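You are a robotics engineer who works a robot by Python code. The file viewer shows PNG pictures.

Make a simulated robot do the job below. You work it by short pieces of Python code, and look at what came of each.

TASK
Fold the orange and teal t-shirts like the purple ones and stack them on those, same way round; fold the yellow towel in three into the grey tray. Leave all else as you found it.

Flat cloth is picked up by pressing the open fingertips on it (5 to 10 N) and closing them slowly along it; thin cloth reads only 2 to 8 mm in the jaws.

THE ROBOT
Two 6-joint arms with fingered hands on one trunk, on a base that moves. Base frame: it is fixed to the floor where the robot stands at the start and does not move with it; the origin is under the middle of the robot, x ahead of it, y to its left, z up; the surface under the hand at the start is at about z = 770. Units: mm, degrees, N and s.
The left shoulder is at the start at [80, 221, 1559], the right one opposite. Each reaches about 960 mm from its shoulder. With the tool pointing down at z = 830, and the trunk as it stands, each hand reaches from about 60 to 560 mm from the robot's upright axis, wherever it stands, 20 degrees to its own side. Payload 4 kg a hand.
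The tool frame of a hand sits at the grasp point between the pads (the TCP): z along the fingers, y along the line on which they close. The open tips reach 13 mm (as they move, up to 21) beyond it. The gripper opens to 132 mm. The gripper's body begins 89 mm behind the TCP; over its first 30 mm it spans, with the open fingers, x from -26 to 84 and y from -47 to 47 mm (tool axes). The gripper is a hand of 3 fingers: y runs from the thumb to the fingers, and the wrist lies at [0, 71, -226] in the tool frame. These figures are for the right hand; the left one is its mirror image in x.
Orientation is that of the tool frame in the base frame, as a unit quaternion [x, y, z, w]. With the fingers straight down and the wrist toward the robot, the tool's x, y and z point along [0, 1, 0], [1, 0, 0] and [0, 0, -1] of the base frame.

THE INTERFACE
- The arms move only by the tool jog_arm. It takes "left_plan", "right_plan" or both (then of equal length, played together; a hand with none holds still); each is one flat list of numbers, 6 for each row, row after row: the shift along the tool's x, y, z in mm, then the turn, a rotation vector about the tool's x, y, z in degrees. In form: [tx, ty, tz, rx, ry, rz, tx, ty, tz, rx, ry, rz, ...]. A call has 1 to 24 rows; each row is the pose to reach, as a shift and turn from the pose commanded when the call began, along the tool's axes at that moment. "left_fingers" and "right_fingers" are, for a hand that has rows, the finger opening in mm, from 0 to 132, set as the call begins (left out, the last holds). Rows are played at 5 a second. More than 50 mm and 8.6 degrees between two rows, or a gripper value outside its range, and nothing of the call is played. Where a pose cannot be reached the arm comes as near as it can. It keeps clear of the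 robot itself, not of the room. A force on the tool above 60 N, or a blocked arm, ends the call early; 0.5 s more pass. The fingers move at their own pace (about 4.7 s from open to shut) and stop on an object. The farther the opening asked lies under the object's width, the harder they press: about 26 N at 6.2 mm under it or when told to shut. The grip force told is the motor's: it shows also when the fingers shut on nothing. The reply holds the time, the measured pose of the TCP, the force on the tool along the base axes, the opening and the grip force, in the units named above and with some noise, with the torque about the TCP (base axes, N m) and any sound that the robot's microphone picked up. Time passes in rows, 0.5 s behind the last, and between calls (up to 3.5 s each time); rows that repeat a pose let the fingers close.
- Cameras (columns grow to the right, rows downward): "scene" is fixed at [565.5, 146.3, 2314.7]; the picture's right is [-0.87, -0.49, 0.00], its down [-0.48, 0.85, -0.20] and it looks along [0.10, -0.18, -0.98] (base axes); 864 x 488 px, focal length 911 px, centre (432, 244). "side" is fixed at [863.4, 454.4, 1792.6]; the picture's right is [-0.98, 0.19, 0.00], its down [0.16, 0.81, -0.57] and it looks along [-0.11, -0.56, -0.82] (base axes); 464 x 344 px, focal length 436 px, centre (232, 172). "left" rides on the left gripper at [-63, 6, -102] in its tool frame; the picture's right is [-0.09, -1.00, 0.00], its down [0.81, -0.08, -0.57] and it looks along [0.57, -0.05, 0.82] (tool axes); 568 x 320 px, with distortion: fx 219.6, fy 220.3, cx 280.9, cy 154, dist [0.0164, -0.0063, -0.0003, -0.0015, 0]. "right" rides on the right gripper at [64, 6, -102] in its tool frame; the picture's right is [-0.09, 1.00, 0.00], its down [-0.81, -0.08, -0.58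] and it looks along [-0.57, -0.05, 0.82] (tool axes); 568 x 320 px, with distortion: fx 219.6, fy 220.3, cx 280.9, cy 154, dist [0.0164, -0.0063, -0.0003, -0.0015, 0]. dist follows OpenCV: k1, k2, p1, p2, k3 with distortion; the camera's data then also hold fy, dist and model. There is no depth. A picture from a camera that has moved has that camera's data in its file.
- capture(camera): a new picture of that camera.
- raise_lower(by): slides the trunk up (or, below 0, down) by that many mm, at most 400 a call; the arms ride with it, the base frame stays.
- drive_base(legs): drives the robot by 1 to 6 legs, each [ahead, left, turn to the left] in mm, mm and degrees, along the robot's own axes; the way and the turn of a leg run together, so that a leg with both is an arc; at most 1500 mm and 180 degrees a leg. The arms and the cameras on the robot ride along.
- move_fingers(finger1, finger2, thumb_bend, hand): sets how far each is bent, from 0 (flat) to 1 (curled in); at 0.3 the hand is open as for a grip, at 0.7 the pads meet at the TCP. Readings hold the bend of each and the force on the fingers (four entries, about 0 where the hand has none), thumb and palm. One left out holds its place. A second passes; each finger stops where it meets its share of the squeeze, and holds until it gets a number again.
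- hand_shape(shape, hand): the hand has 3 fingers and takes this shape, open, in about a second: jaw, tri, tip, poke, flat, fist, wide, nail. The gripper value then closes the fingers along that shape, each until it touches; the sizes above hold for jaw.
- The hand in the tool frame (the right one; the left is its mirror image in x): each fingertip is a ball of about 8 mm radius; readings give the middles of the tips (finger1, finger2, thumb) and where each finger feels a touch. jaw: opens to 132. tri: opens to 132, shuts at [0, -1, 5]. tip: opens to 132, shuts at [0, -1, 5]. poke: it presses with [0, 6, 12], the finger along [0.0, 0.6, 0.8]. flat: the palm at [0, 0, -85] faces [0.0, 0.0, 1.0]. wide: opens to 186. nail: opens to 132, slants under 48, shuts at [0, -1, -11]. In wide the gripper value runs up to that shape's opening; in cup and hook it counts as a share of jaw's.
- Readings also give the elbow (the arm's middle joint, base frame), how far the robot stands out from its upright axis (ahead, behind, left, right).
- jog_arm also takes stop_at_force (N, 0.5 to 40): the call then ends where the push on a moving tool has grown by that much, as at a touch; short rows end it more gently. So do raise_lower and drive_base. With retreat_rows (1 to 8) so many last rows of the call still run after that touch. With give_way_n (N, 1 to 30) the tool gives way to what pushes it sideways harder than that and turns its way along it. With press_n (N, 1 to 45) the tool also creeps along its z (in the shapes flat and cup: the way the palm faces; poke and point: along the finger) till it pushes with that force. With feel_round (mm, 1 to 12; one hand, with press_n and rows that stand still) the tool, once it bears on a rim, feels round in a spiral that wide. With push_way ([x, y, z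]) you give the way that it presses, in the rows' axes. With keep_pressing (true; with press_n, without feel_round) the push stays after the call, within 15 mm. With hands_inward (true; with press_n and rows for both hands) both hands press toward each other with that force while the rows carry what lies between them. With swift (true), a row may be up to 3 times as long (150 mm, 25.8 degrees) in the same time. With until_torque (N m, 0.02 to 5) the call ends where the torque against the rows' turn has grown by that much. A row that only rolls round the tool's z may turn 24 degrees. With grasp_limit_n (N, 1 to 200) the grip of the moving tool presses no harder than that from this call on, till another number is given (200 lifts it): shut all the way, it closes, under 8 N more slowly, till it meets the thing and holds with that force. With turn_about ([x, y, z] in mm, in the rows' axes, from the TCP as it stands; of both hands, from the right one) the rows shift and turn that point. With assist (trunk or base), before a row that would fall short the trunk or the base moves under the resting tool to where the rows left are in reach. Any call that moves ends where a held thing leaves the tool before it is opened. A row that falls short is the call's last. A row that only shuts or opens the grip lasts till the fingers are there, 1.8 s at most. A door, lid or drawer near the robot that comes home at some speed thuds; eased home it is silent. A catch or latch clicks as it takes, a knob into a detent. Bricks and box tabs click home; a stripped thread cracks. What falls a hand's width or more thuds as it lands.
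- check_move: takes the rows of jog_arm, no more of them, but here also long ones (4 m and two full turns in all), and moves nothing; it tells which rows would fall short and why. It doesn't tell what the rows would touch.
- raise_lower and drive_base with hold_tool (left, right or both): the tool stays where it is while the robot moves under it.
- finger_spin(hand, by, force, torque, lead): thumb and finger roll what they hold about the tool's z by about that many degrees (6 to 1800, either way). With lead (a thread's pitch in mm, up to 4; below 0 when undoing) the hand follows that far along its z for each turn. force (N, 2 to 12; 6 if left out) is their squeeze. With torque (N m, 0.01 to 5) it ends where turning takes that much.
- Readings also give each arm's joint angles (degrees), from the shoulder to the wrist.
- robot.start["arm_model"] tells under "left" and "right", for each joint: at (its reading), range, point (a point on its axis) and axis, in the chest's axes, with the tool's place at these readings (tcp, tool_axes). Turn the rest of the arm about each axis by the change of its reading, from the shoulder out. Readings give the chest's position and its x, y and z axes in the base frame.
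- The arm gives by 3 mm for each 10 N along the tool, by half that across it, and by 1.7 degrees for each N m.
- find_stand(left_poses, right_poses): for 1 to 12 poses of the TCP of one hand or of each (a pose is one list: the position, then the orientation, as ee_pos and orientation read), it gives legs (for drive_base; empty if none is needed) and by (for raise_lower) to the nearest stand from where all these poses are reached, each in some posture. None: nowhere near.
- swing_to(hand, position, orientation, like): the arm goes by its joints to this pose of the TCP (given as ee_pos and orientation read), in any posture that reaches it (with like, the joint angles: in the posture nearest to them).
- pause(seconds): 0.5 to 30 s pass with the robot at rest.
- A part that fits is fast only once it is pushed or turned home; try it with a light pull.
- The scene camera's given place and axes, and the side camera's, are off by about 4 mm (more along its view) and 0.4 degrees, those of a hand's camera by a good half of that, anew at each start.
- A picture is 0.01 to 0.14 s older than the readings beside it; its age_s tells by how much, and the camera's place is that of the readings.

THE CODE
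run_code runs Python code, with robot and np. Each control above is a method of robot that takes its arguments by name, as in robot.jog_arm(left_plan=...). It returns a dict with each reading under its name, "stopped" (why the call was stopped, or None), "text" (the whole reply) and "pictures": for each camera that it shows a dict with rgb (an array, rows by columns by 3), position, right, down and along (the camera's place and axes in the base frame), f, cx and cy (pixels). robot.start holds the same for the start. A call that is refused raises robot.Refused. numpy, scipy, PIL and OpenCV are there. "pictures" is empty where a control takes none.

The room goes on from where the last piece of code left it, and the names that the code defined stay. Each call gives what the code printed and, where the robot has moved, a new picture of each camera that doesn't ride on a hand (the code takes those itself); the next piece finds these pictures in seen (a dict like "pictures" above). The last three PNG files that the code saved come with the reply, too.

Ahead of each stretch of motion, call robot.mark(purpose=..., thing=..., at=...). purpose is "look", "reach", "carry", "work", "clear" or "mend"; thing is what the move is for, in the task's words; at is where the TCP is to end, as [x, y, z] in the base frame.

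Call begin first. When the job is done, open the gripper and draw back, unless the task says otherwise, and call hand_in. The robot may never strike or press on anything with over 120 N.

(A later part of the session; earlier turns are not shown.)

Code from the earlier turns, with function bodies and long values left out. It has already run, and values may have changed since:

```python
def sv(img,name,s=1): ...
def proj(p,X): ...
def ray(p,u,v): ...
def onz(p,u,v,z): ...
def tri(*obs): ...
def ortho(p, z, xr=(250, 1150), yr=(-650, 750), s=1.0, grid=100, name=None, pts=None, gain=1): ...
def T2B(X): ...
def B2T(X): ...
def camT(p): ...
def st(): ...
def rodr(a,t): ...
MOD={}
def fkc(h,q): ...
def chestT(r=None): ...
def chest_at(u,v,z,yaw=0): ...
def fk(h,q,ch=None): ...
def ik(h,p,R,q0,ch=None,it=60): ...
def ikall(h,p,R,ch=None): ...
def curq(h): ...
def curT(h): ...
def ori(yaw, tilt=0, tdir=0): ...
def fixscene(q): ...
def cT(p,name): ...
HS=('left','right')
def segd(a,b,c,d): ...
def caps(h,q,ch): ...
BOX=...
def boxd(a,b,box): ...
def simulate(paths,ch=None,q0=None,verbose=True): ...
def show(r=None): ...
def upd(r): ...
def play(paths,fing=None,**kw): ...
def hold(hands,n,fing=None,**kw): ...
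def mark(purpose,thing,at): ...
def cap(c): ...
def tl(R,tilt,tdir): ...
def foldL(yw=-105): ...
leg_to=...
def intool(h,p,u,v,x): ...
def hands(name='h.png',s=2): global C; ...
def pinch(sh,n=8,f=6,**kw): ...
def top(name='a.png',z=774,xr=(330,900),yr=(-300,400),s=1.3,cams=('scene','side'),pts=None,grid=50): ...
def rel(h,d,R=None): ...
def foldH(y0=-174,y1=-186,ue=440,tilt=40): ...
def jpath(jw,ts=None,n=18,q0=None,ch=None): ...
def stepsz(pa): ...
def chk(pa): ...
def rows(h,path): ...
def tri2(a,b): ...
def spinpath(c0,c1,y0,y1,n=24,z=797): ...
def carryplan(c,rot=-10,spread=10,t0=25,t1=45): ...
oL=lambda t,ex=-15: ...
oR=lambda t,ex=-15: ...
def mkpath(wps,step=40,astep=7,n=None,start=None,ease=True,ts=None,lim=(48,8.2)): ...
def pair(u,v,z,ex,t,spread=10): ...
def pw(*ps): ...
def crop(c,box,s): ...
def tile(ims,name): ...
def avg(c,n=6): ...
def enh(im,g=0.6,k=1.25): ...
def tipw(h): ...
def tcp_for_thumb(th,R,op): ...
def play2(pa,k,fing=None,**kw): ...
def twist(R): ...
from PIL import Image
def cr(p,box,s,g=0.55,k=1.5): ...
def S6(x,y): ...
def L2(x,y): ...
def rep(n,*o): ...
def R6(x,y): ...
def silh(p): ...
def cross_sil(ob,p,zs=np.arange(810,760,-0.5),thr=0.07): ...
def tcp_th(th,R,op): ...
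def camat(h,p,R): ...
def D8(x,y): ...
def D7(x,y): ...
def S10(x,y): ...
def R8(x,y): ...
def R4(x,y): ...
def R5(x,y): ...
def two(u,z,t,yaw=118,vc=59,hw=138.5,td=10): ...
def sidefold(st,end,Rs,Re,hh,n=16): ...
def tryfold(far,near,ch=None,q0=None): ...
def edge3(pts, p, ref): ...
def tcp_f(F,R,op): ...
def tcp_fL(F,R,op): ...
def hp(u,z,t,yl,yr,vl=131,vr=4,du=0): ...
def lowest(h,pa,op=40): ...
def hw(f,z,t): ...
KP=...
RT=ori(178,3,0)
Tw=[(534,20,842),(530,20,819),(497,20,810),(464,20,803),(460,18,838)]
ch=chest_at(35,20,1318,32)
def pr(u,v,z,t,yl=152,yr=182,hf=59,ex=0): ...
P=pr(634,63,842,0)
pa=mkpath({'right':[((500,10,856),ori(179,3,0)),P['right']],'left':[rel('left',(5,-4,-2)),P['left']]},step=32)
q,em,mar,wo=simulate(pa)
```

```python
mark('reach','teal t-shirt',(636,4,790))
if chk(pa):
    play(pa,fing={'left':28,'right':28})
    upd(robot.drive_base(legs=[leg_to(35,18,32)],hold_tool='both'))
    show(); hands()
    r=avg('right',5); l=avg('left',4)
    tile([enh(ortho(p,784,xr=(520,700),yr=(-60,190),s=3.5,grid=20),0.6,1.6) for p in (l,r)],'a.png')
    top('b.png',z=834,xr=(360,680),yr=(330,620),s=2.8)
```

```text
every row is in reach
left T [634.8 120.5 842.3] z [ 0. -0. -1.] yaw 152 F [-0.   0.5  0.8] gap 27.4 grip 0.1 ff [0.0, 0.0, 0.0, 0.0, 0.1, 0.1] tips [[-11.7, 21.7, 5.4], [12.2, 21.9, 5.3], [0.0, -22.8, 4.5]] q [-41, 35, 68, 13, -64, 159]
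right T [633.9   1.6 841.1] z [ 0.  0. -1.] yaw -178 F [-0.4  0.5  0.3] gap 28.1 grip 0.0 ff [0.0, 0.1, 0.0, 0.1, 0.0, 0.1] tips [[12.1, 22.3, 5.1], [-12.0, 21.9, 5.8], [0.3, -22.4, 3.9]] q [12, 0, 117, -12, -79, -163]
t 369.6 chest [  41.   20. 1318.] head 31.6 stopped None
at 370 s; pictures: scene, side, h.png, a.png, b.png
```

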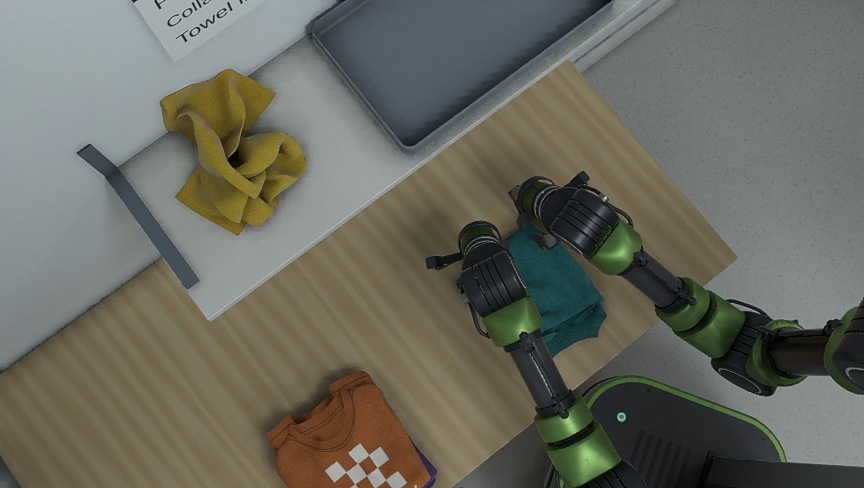

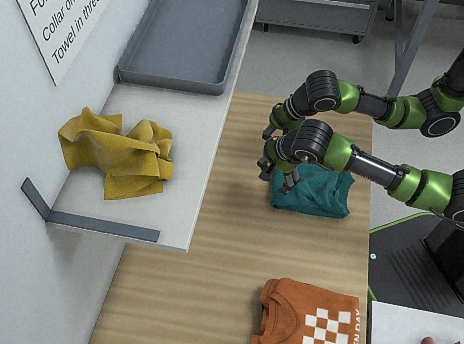

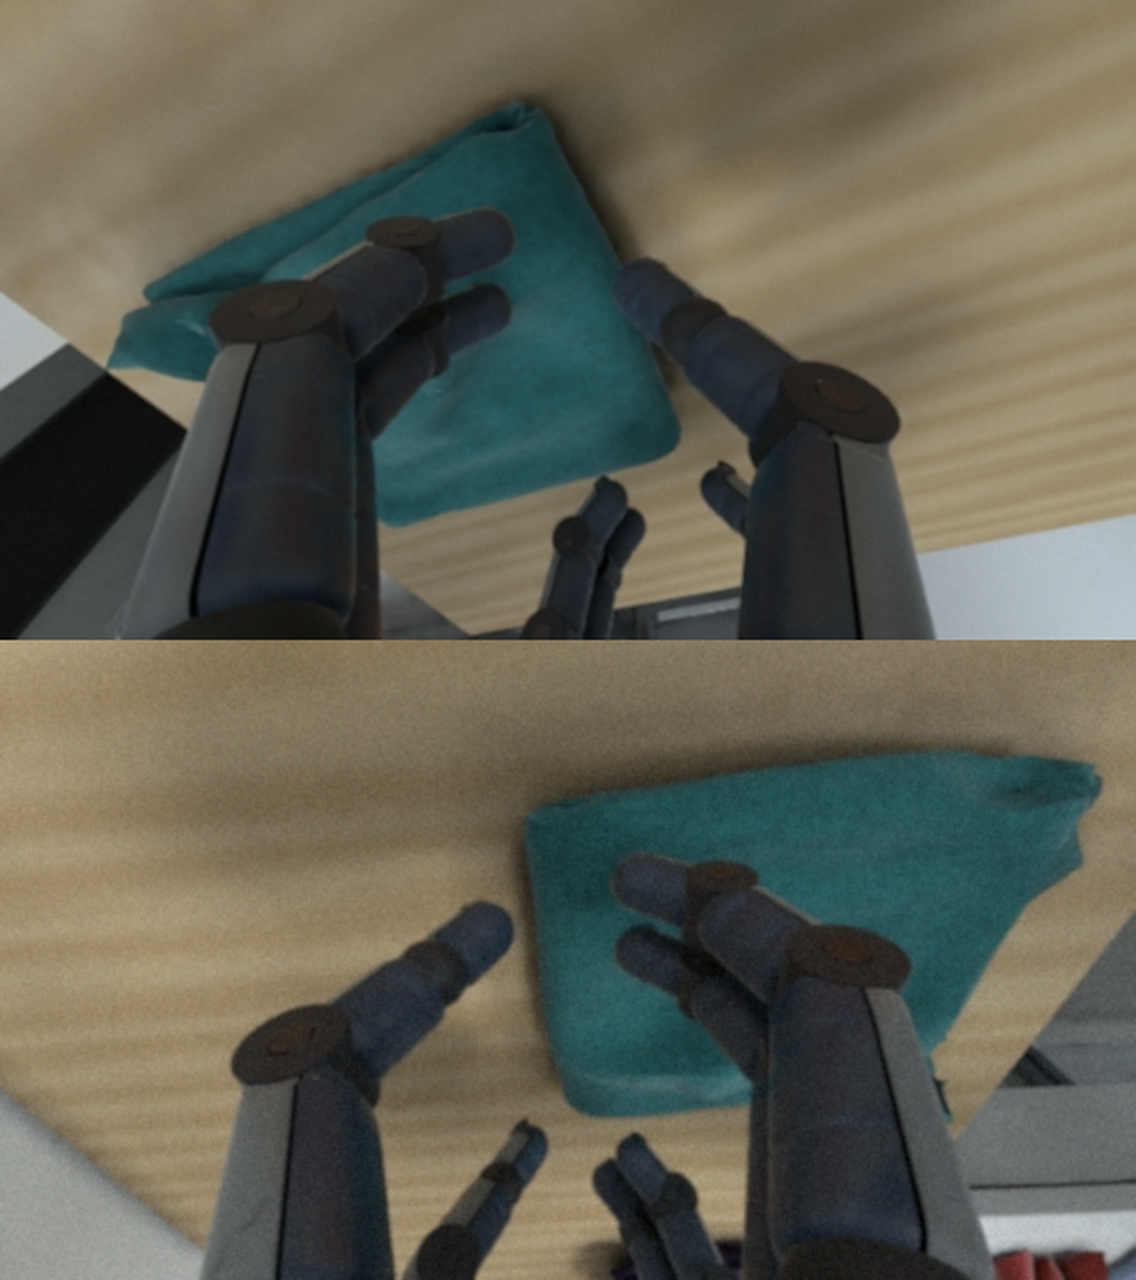

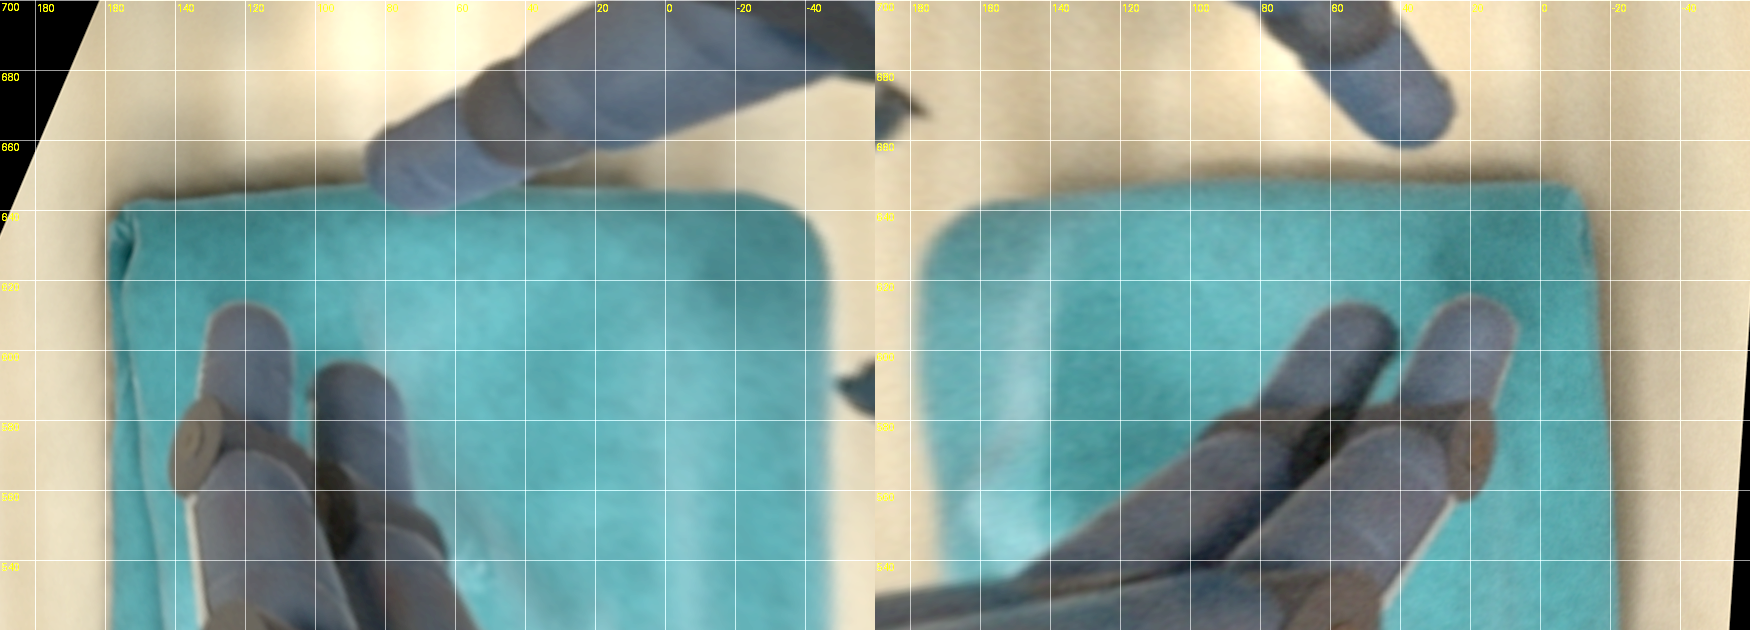

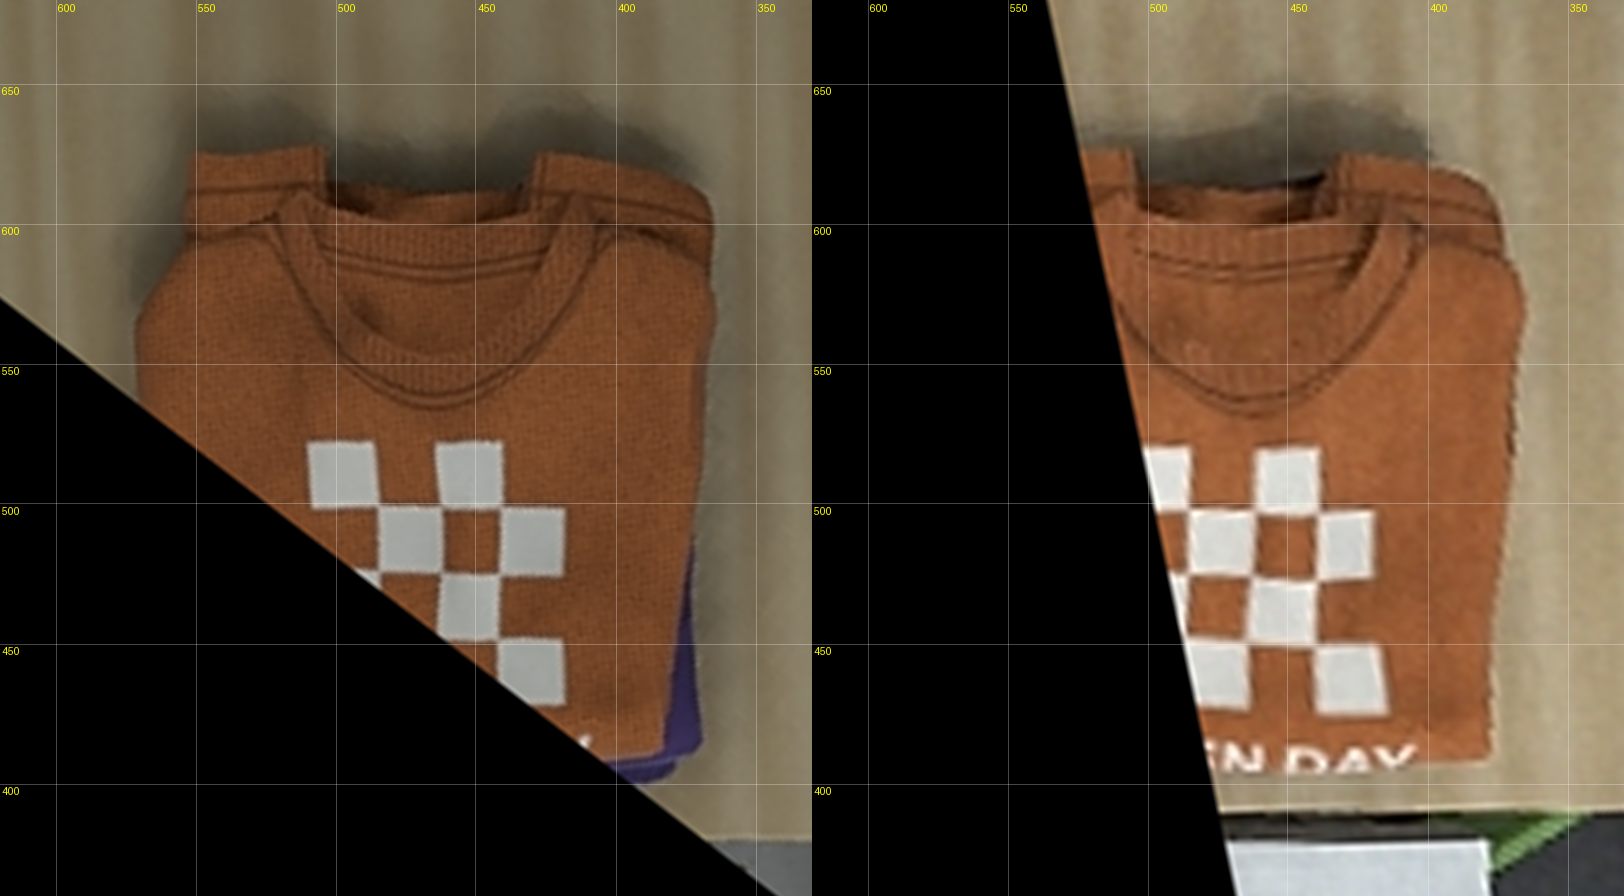

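```python
for h in HS: print(h,np.round(curT(h)[0],1),np.round(curq(h),0))
print(chestT())
hands()
```

```text
left [634.8 120.5 842.3] [-41.  35.  68.  13. -64. 159.]
right [633.9   1.6 841.1] [  12.    0.  117.  -12.  -79. -163.]
(array([  41.33858692,   19.82854588, 1317.7       ]), array([[ 8.49821960e-01, -5.27049794e-01,  2.40457721e-03],
       [ 5.27049794e-01,  8.49821960e-01,  4.77502282e-04],
       [-2.30000000e-03,  8.00000000e-04,  1.00000000e+00]]))
at 370 s; pictures: h.png
```

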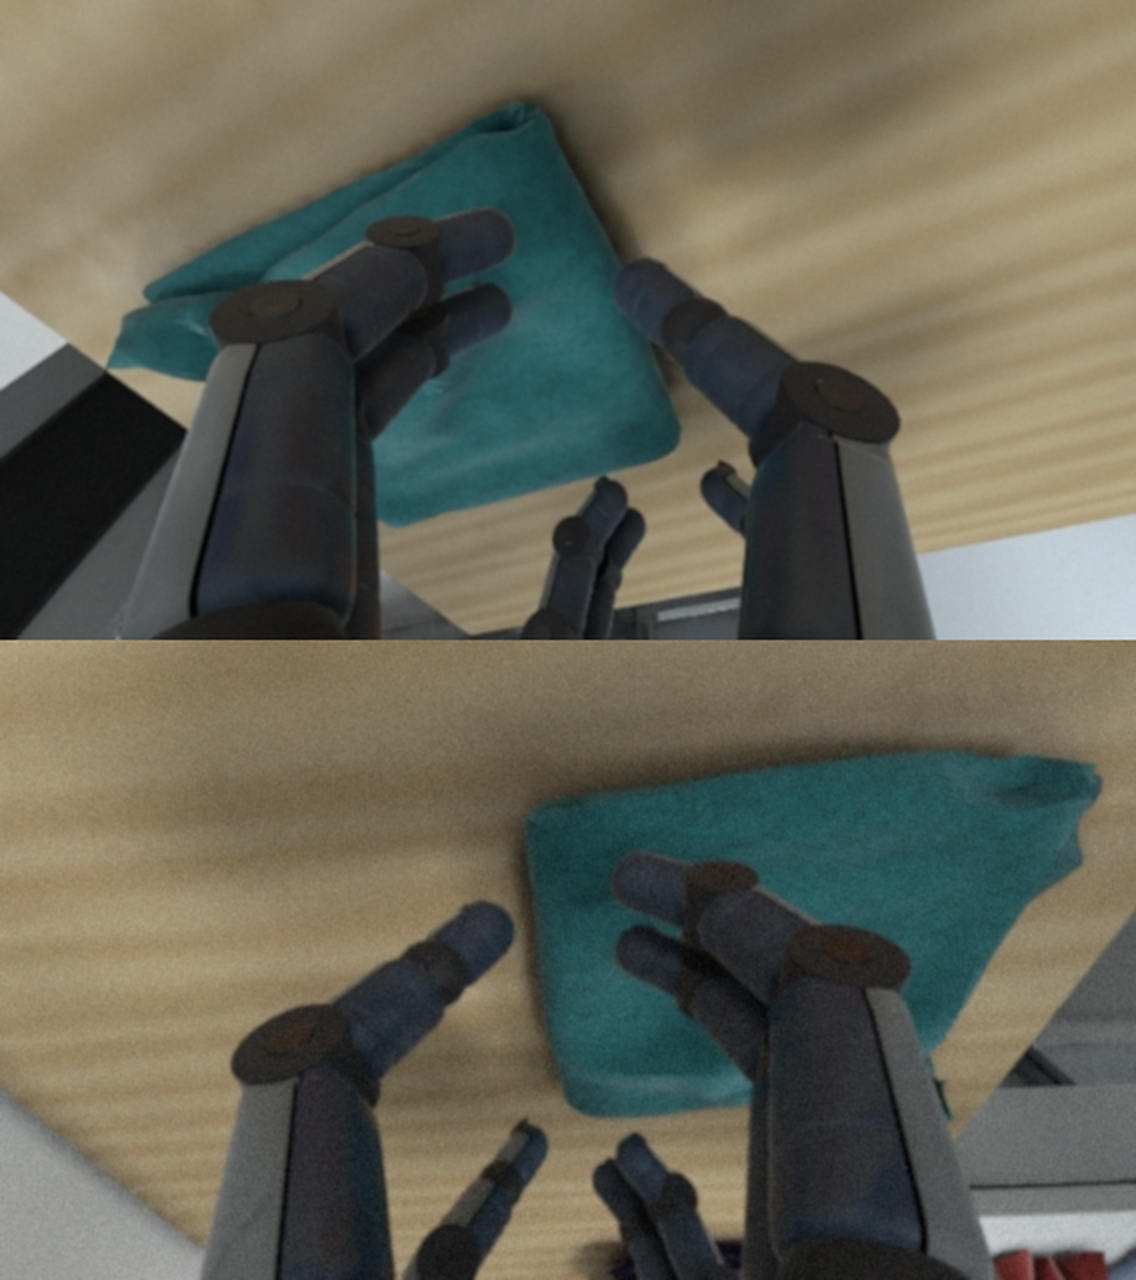

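```python
print(BOX)
top('a.png',z=790,xr=(330,900),yr=(-150,650),s=1.0)
sv(cap('scene')['rgb'],'b.png') if False else None
```

```text
{'shelf': ((746, -600, 1130), (990, 486, 1157)), 'tray': ((760, -330, 1157), (990, 155, 1199)), 'wall': ((985, -2000, 0), (1200, 2000, 2500)), 'table': ((376, -262, 700), (985, 930, 770)), 'counter': ((-900, 355, 0), (370, 930, 775)), 'redcloth': ((90, 400, 775), (340, 800, 835))}
at 370 s; pictures: a.png
```

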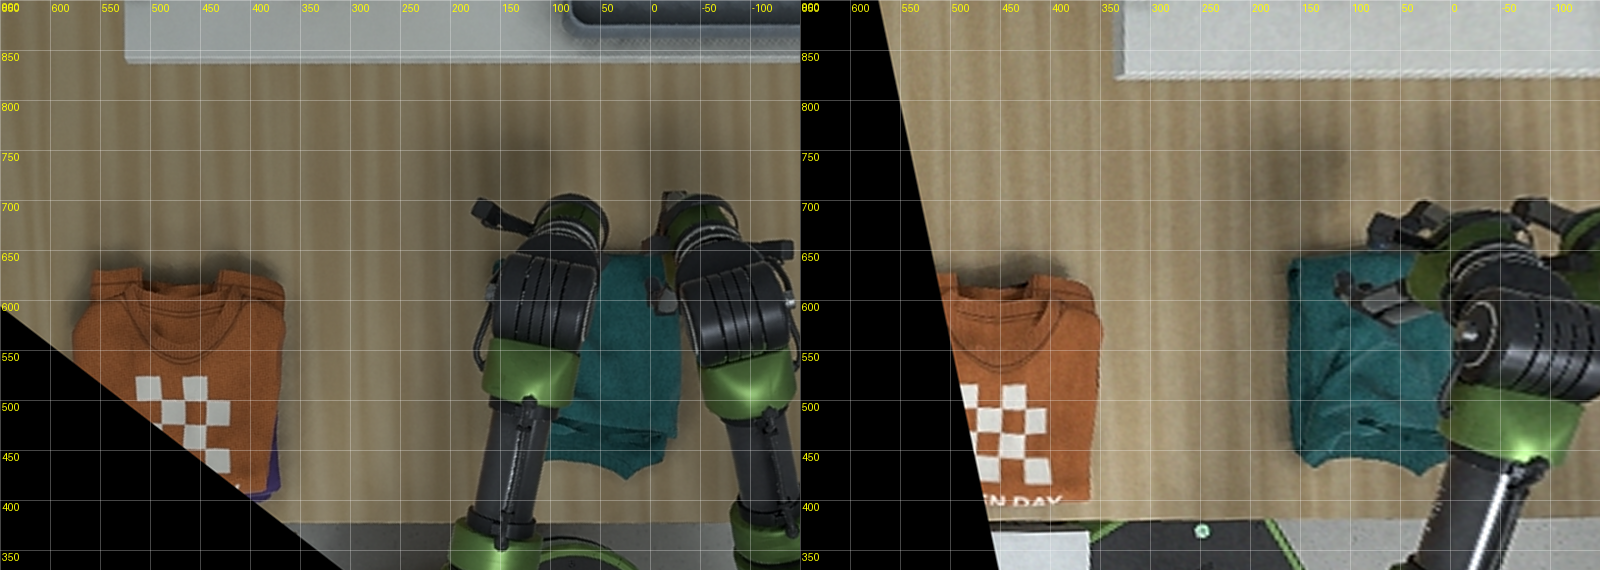

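```python
pa=mkpath(pw(pr(637,63,820,-7),pr(637,63,797,-8)),step=18,astep=5)
simulate(pa); 
if chk(pa):
    mark('reach','teal t-shirt',(637,63,790))
    r=play(pa)
    print(r['stopped'])
    r=hold(HS,4,press_n=5)
    show() if True else None
for h in HS: print(h,curT(h)[0].round(1),tipw(h))
hands()
```

```text
rows 5 ikerr {'left': 0.1, 'right': 0.3} margin {'left': (13, 5, 0), 'right': (8, 5, 1)} jump {'left': 6, 'right': 3} clear {'arms': (22, 'hand', 'hand', 1)} qend {'left': [-40, 43, 47, 16, -60, 158], 'right': [13, 4, 106, -9, -80, -164]}
every row is in reach
None
left T [636.1 122.4 792.5] z [-0.14  0.01 -0.99] yaw 152 F [-0.1 -0.6  1.7] gap 27.4 grip 0.1 ff [0.0, 0.0, 0.1, 0.0, 0.1, 0.0] tips [[-11.7, 21.7, 5.4], [12.2, 21.9, 5.3], [0.0, -22.8, 4.5]] q [-41, 42, 49, 15, -60, 158]
right T [636.5   4.6 793.6] z [-0.14  0.   -0.99] yaw -178 F [-0.1 -0.6  1.1] gap 28.1 grip 0.0 ff [0.0, 0.0, 0.1, 0.0, 0.0, 0.0] tips [[12.1, 22.3, 5.1], [-12.0, 21.9, 5.8], [0.3, -22.4, 3.9]] q [13, 3, 107, -9, -79, -164]
t 373.2 chest [  42.   19. 1318.] head 31.6 stopped None
left [636.1 122.4 792.5] [[621.8 142.9 789.1]
 [610.6 121.9 790.6]
 [655.5 111.8 785.3]]
right [636.5   4.6 793.6] [[614.2  -8.3 791.6]
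 [613.6  15.8 791. ]
 [658.1   5.1 786.6]]
at 373 s; pictures: scene, side, h.png
```

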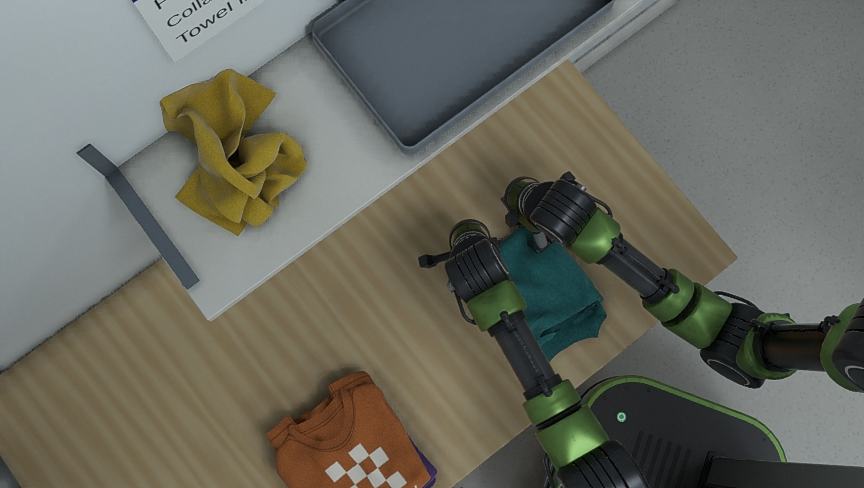

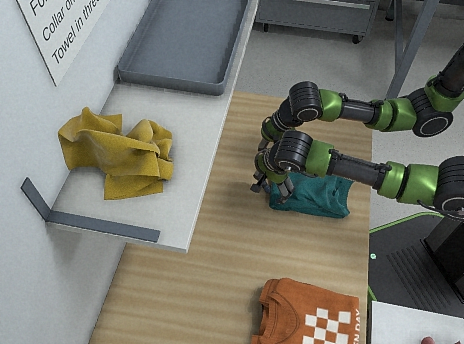

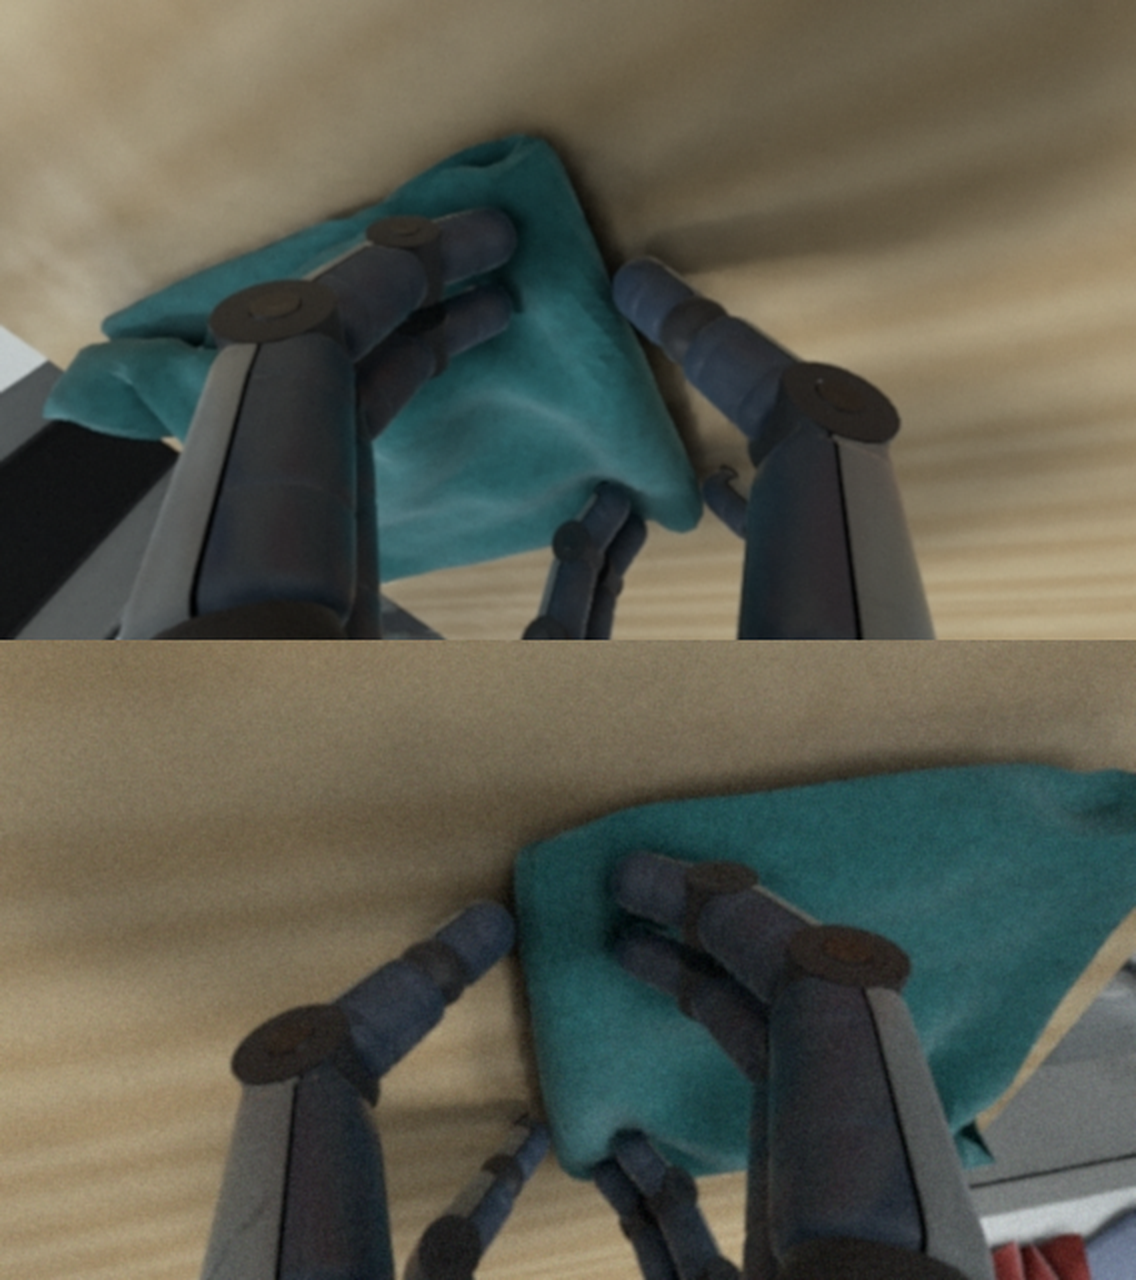

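```python
r=hold(HS,4,press_n=7)
for h in HS: print(h,curT(h)[0].round(1),tipw(h).tolist())
r=pinch({'left':4,'right':4},n=8,f=6)
show()
for h in HS: print(h,curT(h)[0].round(1),tipw(h).tolist())
hands()
```

```text
left [635.8 121.8 790.1] [[621.4, 142.3, 786.7], [610.2, 121.3, 788.2], [655.1, 111.2, 782.9]]
right [635.5   4.4 789.7] [[613.2, -8.5, 787.7], [612.6, 15.6, 787.1], [657.1, 4.9, 782.7]]
left T [632.4 123.5 790. ] z [-0.13  0.   -0.99] yaw 152 F [ 2.3 -0.9  5.5] gap 0.0 grip 26.5 ff [0.0, 0.0, 0.0, 0.0, 0.0, 0.0] tips [[-11.5, 9.6, 2.5], [12.2, 9.2, 5.5], [0.1, -3.1, 3.3]] q [-40, 41, 50, 15, -60, 158]
right T [632.    4.9 790.7] z [-0.14  0.   -0.99] yaw -178 F [ 1.2 -0.5  5.3] gap 3.6 grip 26.0 ff [0.0, 0.0, 0.1, 0.0, 0.1, 0.1] tips [[12.3, 10.9, 4.5], [-11.7, 12.2, 4.4], [-0.7, -7.4, 3.2]] q [13, 3, 107, -9, -79, -164]
t 377.9 chest [  41.   19. 1318.] head 31.6 stopped None
left [632.4 123.5 790. ] [[629.0, 138.2, 788.0], [618.0, 117.1, 786.4], [634.6, 122.0, 786.4]]
right [632.    4.9 790.7] [[621.0, -7.7, 787.6], [618.9, 16.2, 788.1], [638.9, 5.9, 786.5]]
at 378 s; pictures: scene, side, h.png
```

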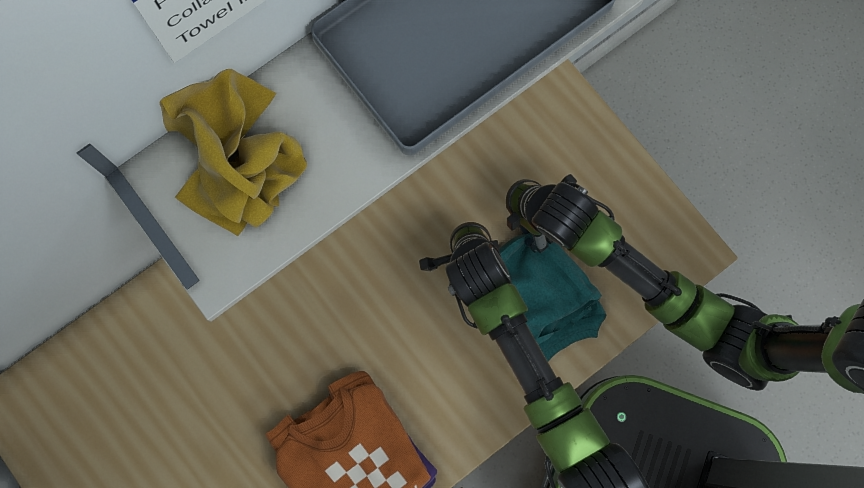

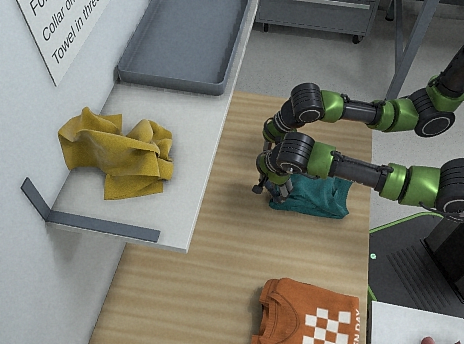

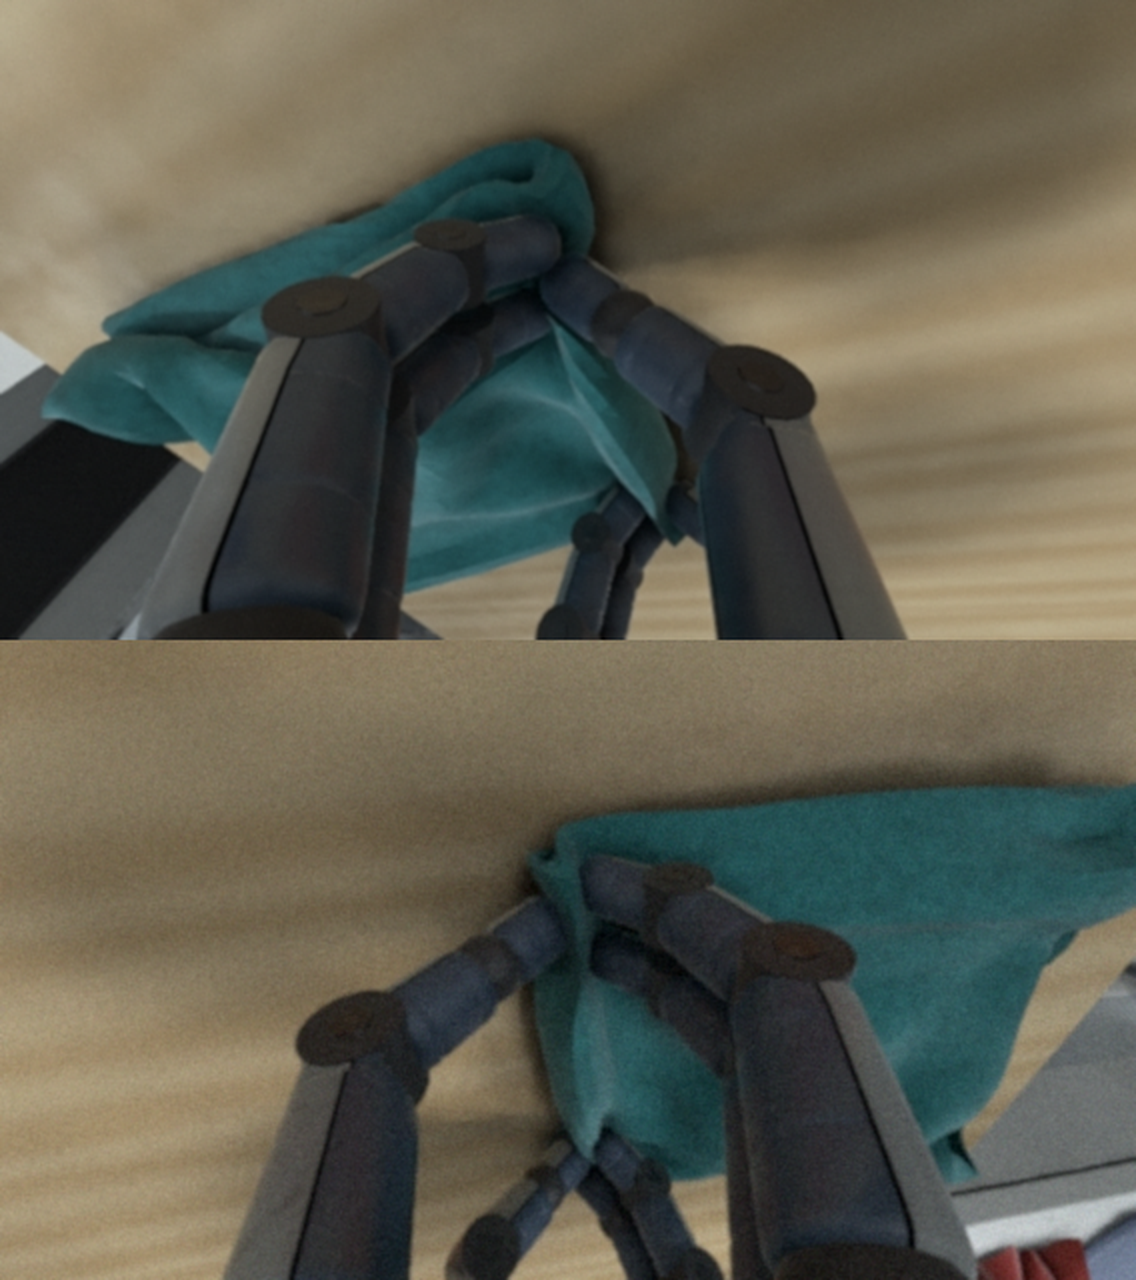

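```python
a=avg('left',6); b=avg('right',6)
A=a['rgb'] if isinstance(a,dict) else a; B=b['rgb'] if isinstance(b,dict) else b
def zoom(img,box,s,g=0.7):
    im=np.array(Image.fromarray(np.clip(img,0,255).astype(np.uint8)).crop(box).resize((int((box[2]-box[0])*s),int((box[3]-box[1])*s)),Image.BICUBIC)).astype(float)
    return np.clip(255*(im/255)**g*1.15,0,255).astype(np.uint8)
Image.fromarray(np.hstack([zoom(A,(180,50,380,290),4),zoom(B,(200,70,400,310),4)])).save('z.png')
```

```text
at 378 s; pictures: z.png
```

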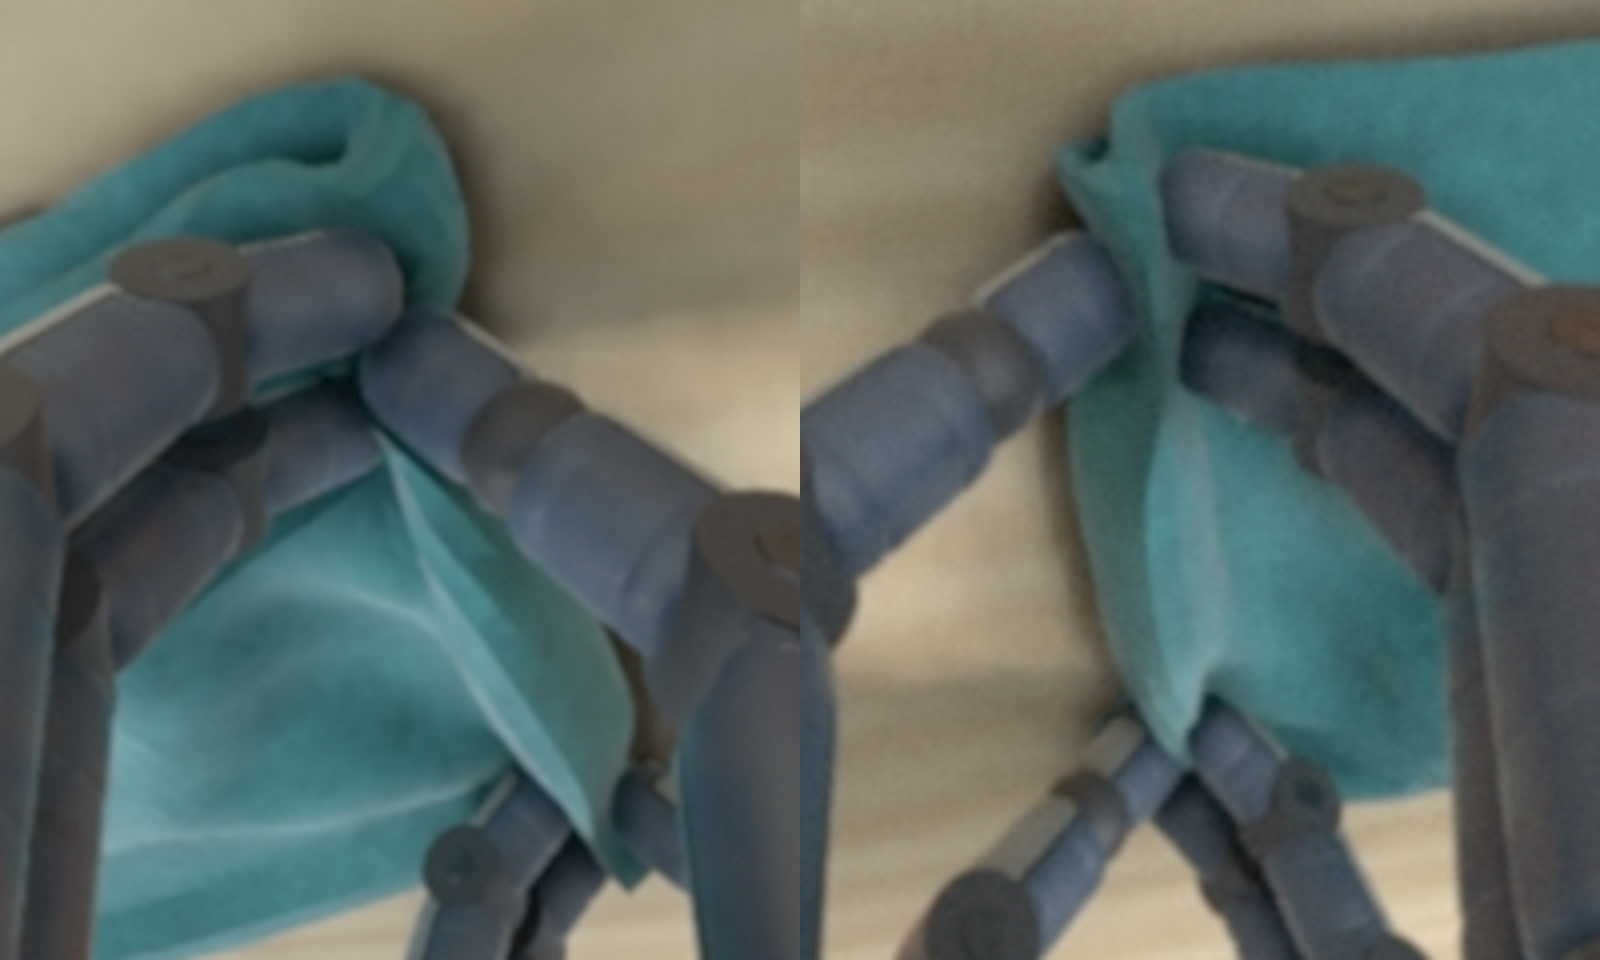

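```python
R1=ori(159,-13,0)
p1=tcp_th((659,111,782),R1,34)
print(p1, p1+R1@np.array([12,24.5,5]), p1+R1@np.array([-12,24.5,5]))
p0,R0=curT('left')
pa=mkpath({'left':[(p0+np.array([1,-1,7]),ori(154,-9,0)),(p1+np.array([0,0,9]),ori(158,-12,0)),(p1+np.array([0,0,8]),R1),(p1,R1)]},n=8,ts=[1,1.5,1,1.2])
simulate(pa)
if chk(pa):
    mark('mend','teal t-shirt',p1)
    r=play(pa,fing={'left':34})
    r=hold(['left'],5,press_n=7)
    show()
for h in HS: print(h,curT(h)[0].round(1),tipw(h).tolist())
hands()
```

```text
[636.63420225 120.2100563  791.78191975] [609.03275685 117.78710595 793.02269499] [617.4131489  140.19303619 791.08792903]
 rows 8 ikerr {'left': 0.2} margin {'left': (6, 5, 4)} jump {'left': 3} clear {'arms': (23, 'hand', 'hand', 3)} qend {'left': [-41, 49, 36, 11, -58, 166]}
every row is in reach
left T [636.8 120.6 789.8] z [-0.22 -0.   -0.97] yaw 158 F [-0.4 -0.8  6.8] gap 34.2 grip 0.1 ff [0.0, 0.0, 0.1, 0.0, 5.4, 0.0] tips [[-12.4, 25.2, 4.3], [11.5, 25.0, 4.5], [-0.1, -26.4, 3.6]] q [-41, 48, 38, 11, -59, 166]
right T [631.6   5.  790.7] z [-0.14  0.   -0.99] yaw -178 F [ 1.2 -0.9  5.2] gap 3.6 grip 25.4 ff [0.1, 0.1, 0.1, 0.0, 0.0, 0.0] tips [[12.3, 10.9, 4.5], [-11.7, 12.2, 4.4], [-0.7, -7.4, 3.2]] q [13, 3, 107, -9, -79, -163]
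t 381.7 chest [  41.   19. 1318.] head 31.6 stopped None
left [636.8 120.6 789.8] [[617.3, 141.2, 789.9], [609.0, 118.8, 791.6], [660.0, 111.2, 780.8]]
right [631.6   5.  790.7] [[620.6, -7.7, 787.6], [618.5, 16.2, 788.1], [638.4, 5.9, 786.5]]
at 382 s; pictures: scene, side, h.png
```

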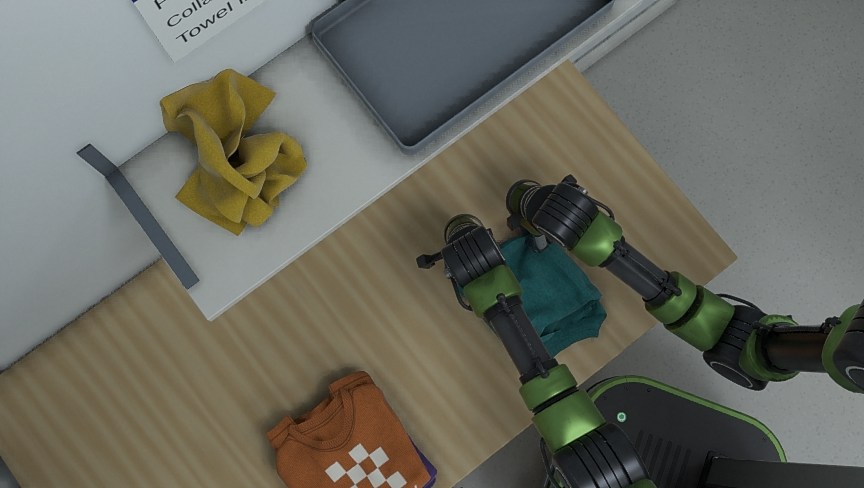

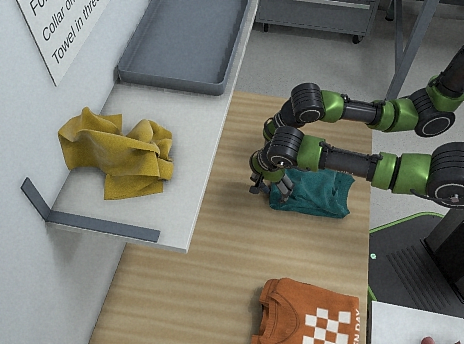

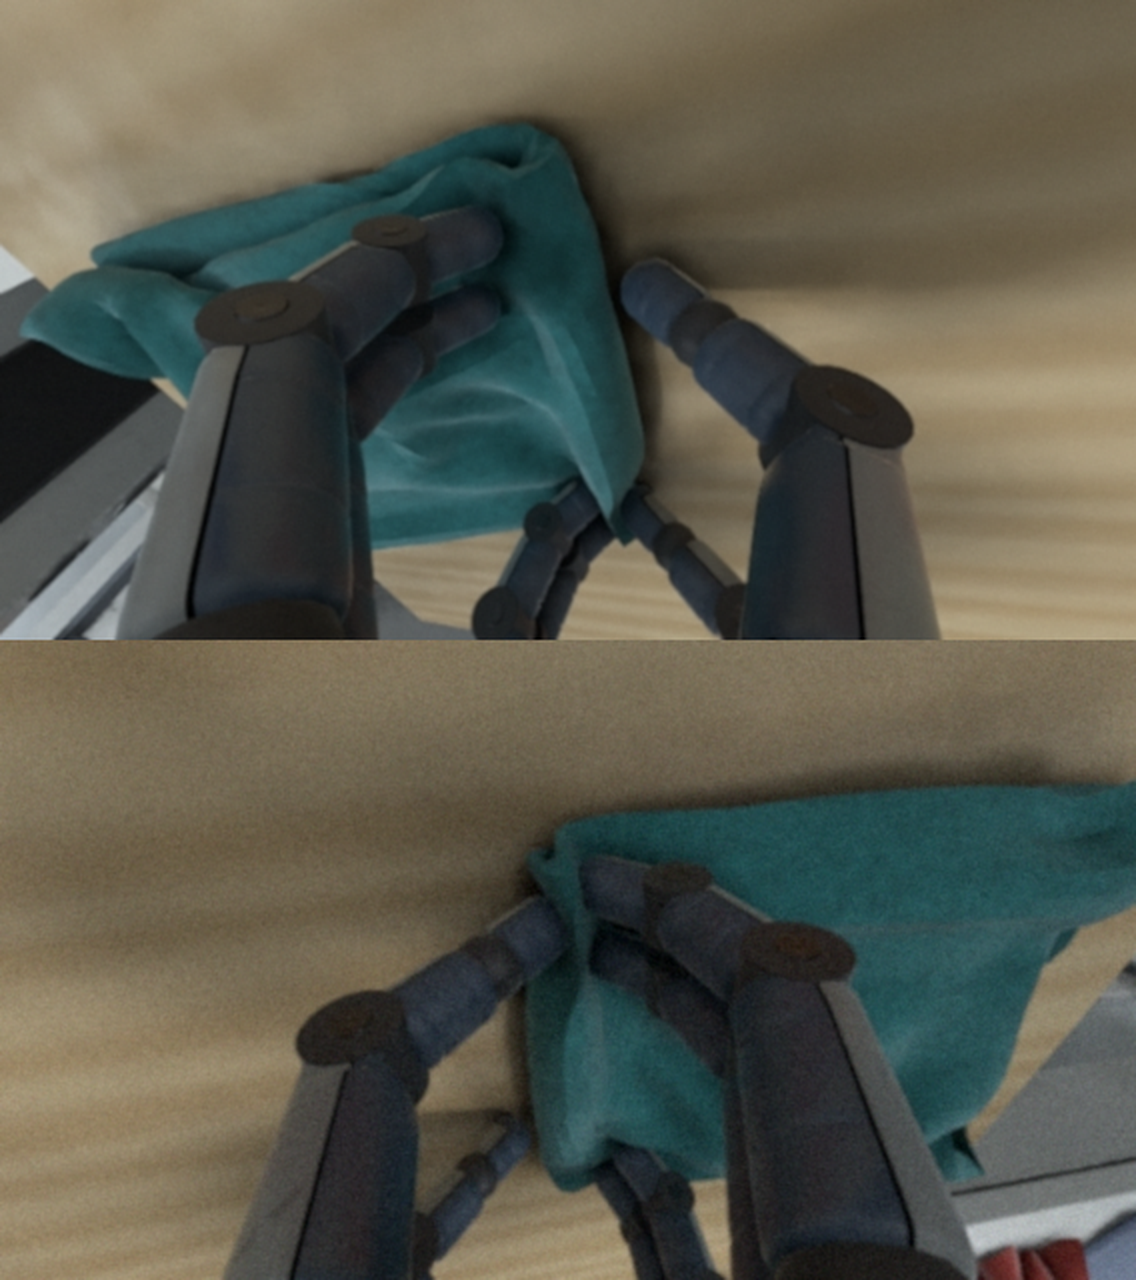

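```python
o=[]
for i in range(8):
    s=min(1,(i+1)/5); o+=[0,2*s,3.5*s,0,0,0]
r=upd(robot.jog_arm(left_plan=o,left_fingers=0,press_n=8))
show()
for h in HS: print(h,curT(h)[0].round(1),tipw(h).tolist())
hands()
```

```text
left T [633.8 121.2 787.7] z [-0.23  0.   -0.97] yaw 158 F [ 0.6 -0.1  8.2] gap 3.7 grip 25.6 ff [0.1, 0.1, 0.0, 0.0, 0.0, 0.0] tips [[-12.3, 11.1, 2.1], [12.0, 11.2, 4.6], [0.2, -2.7, 2.4]] q [-41, 47, 38, 11, -59, 167]
right T [631.6   5.1 790.8] z [-0.14  0.   -0.99] yaw -178 F [ 1.  -0.6  5.1] gap 3.6 grip 25.8 ff [0.0, 0.0, 0.0, 0.1, 0.0, 0.0] tips [[12.3, 10.9, 4.5], [-11.7, 12.2, 4.4], [-0.7, -7.4, 3.2]] q [13, 3, 107, -9, -79, -163]
t 385.0 chest [  41.   19. 1318.] head 31.6 stopped None
left [633.8 121.2 787.7] [[627.6, 136.7, 787.0], [618.4, 114.0, 786.6], [635.7, 120.0, 784.8]]
right [631.6   5.1 790.8] [[620.7, -7.6, 787.7], [618.5, 16.4, 788.2], [638.5, 6.1, 786.6]]
at 386 s; pictures: scene, side, h.png
```

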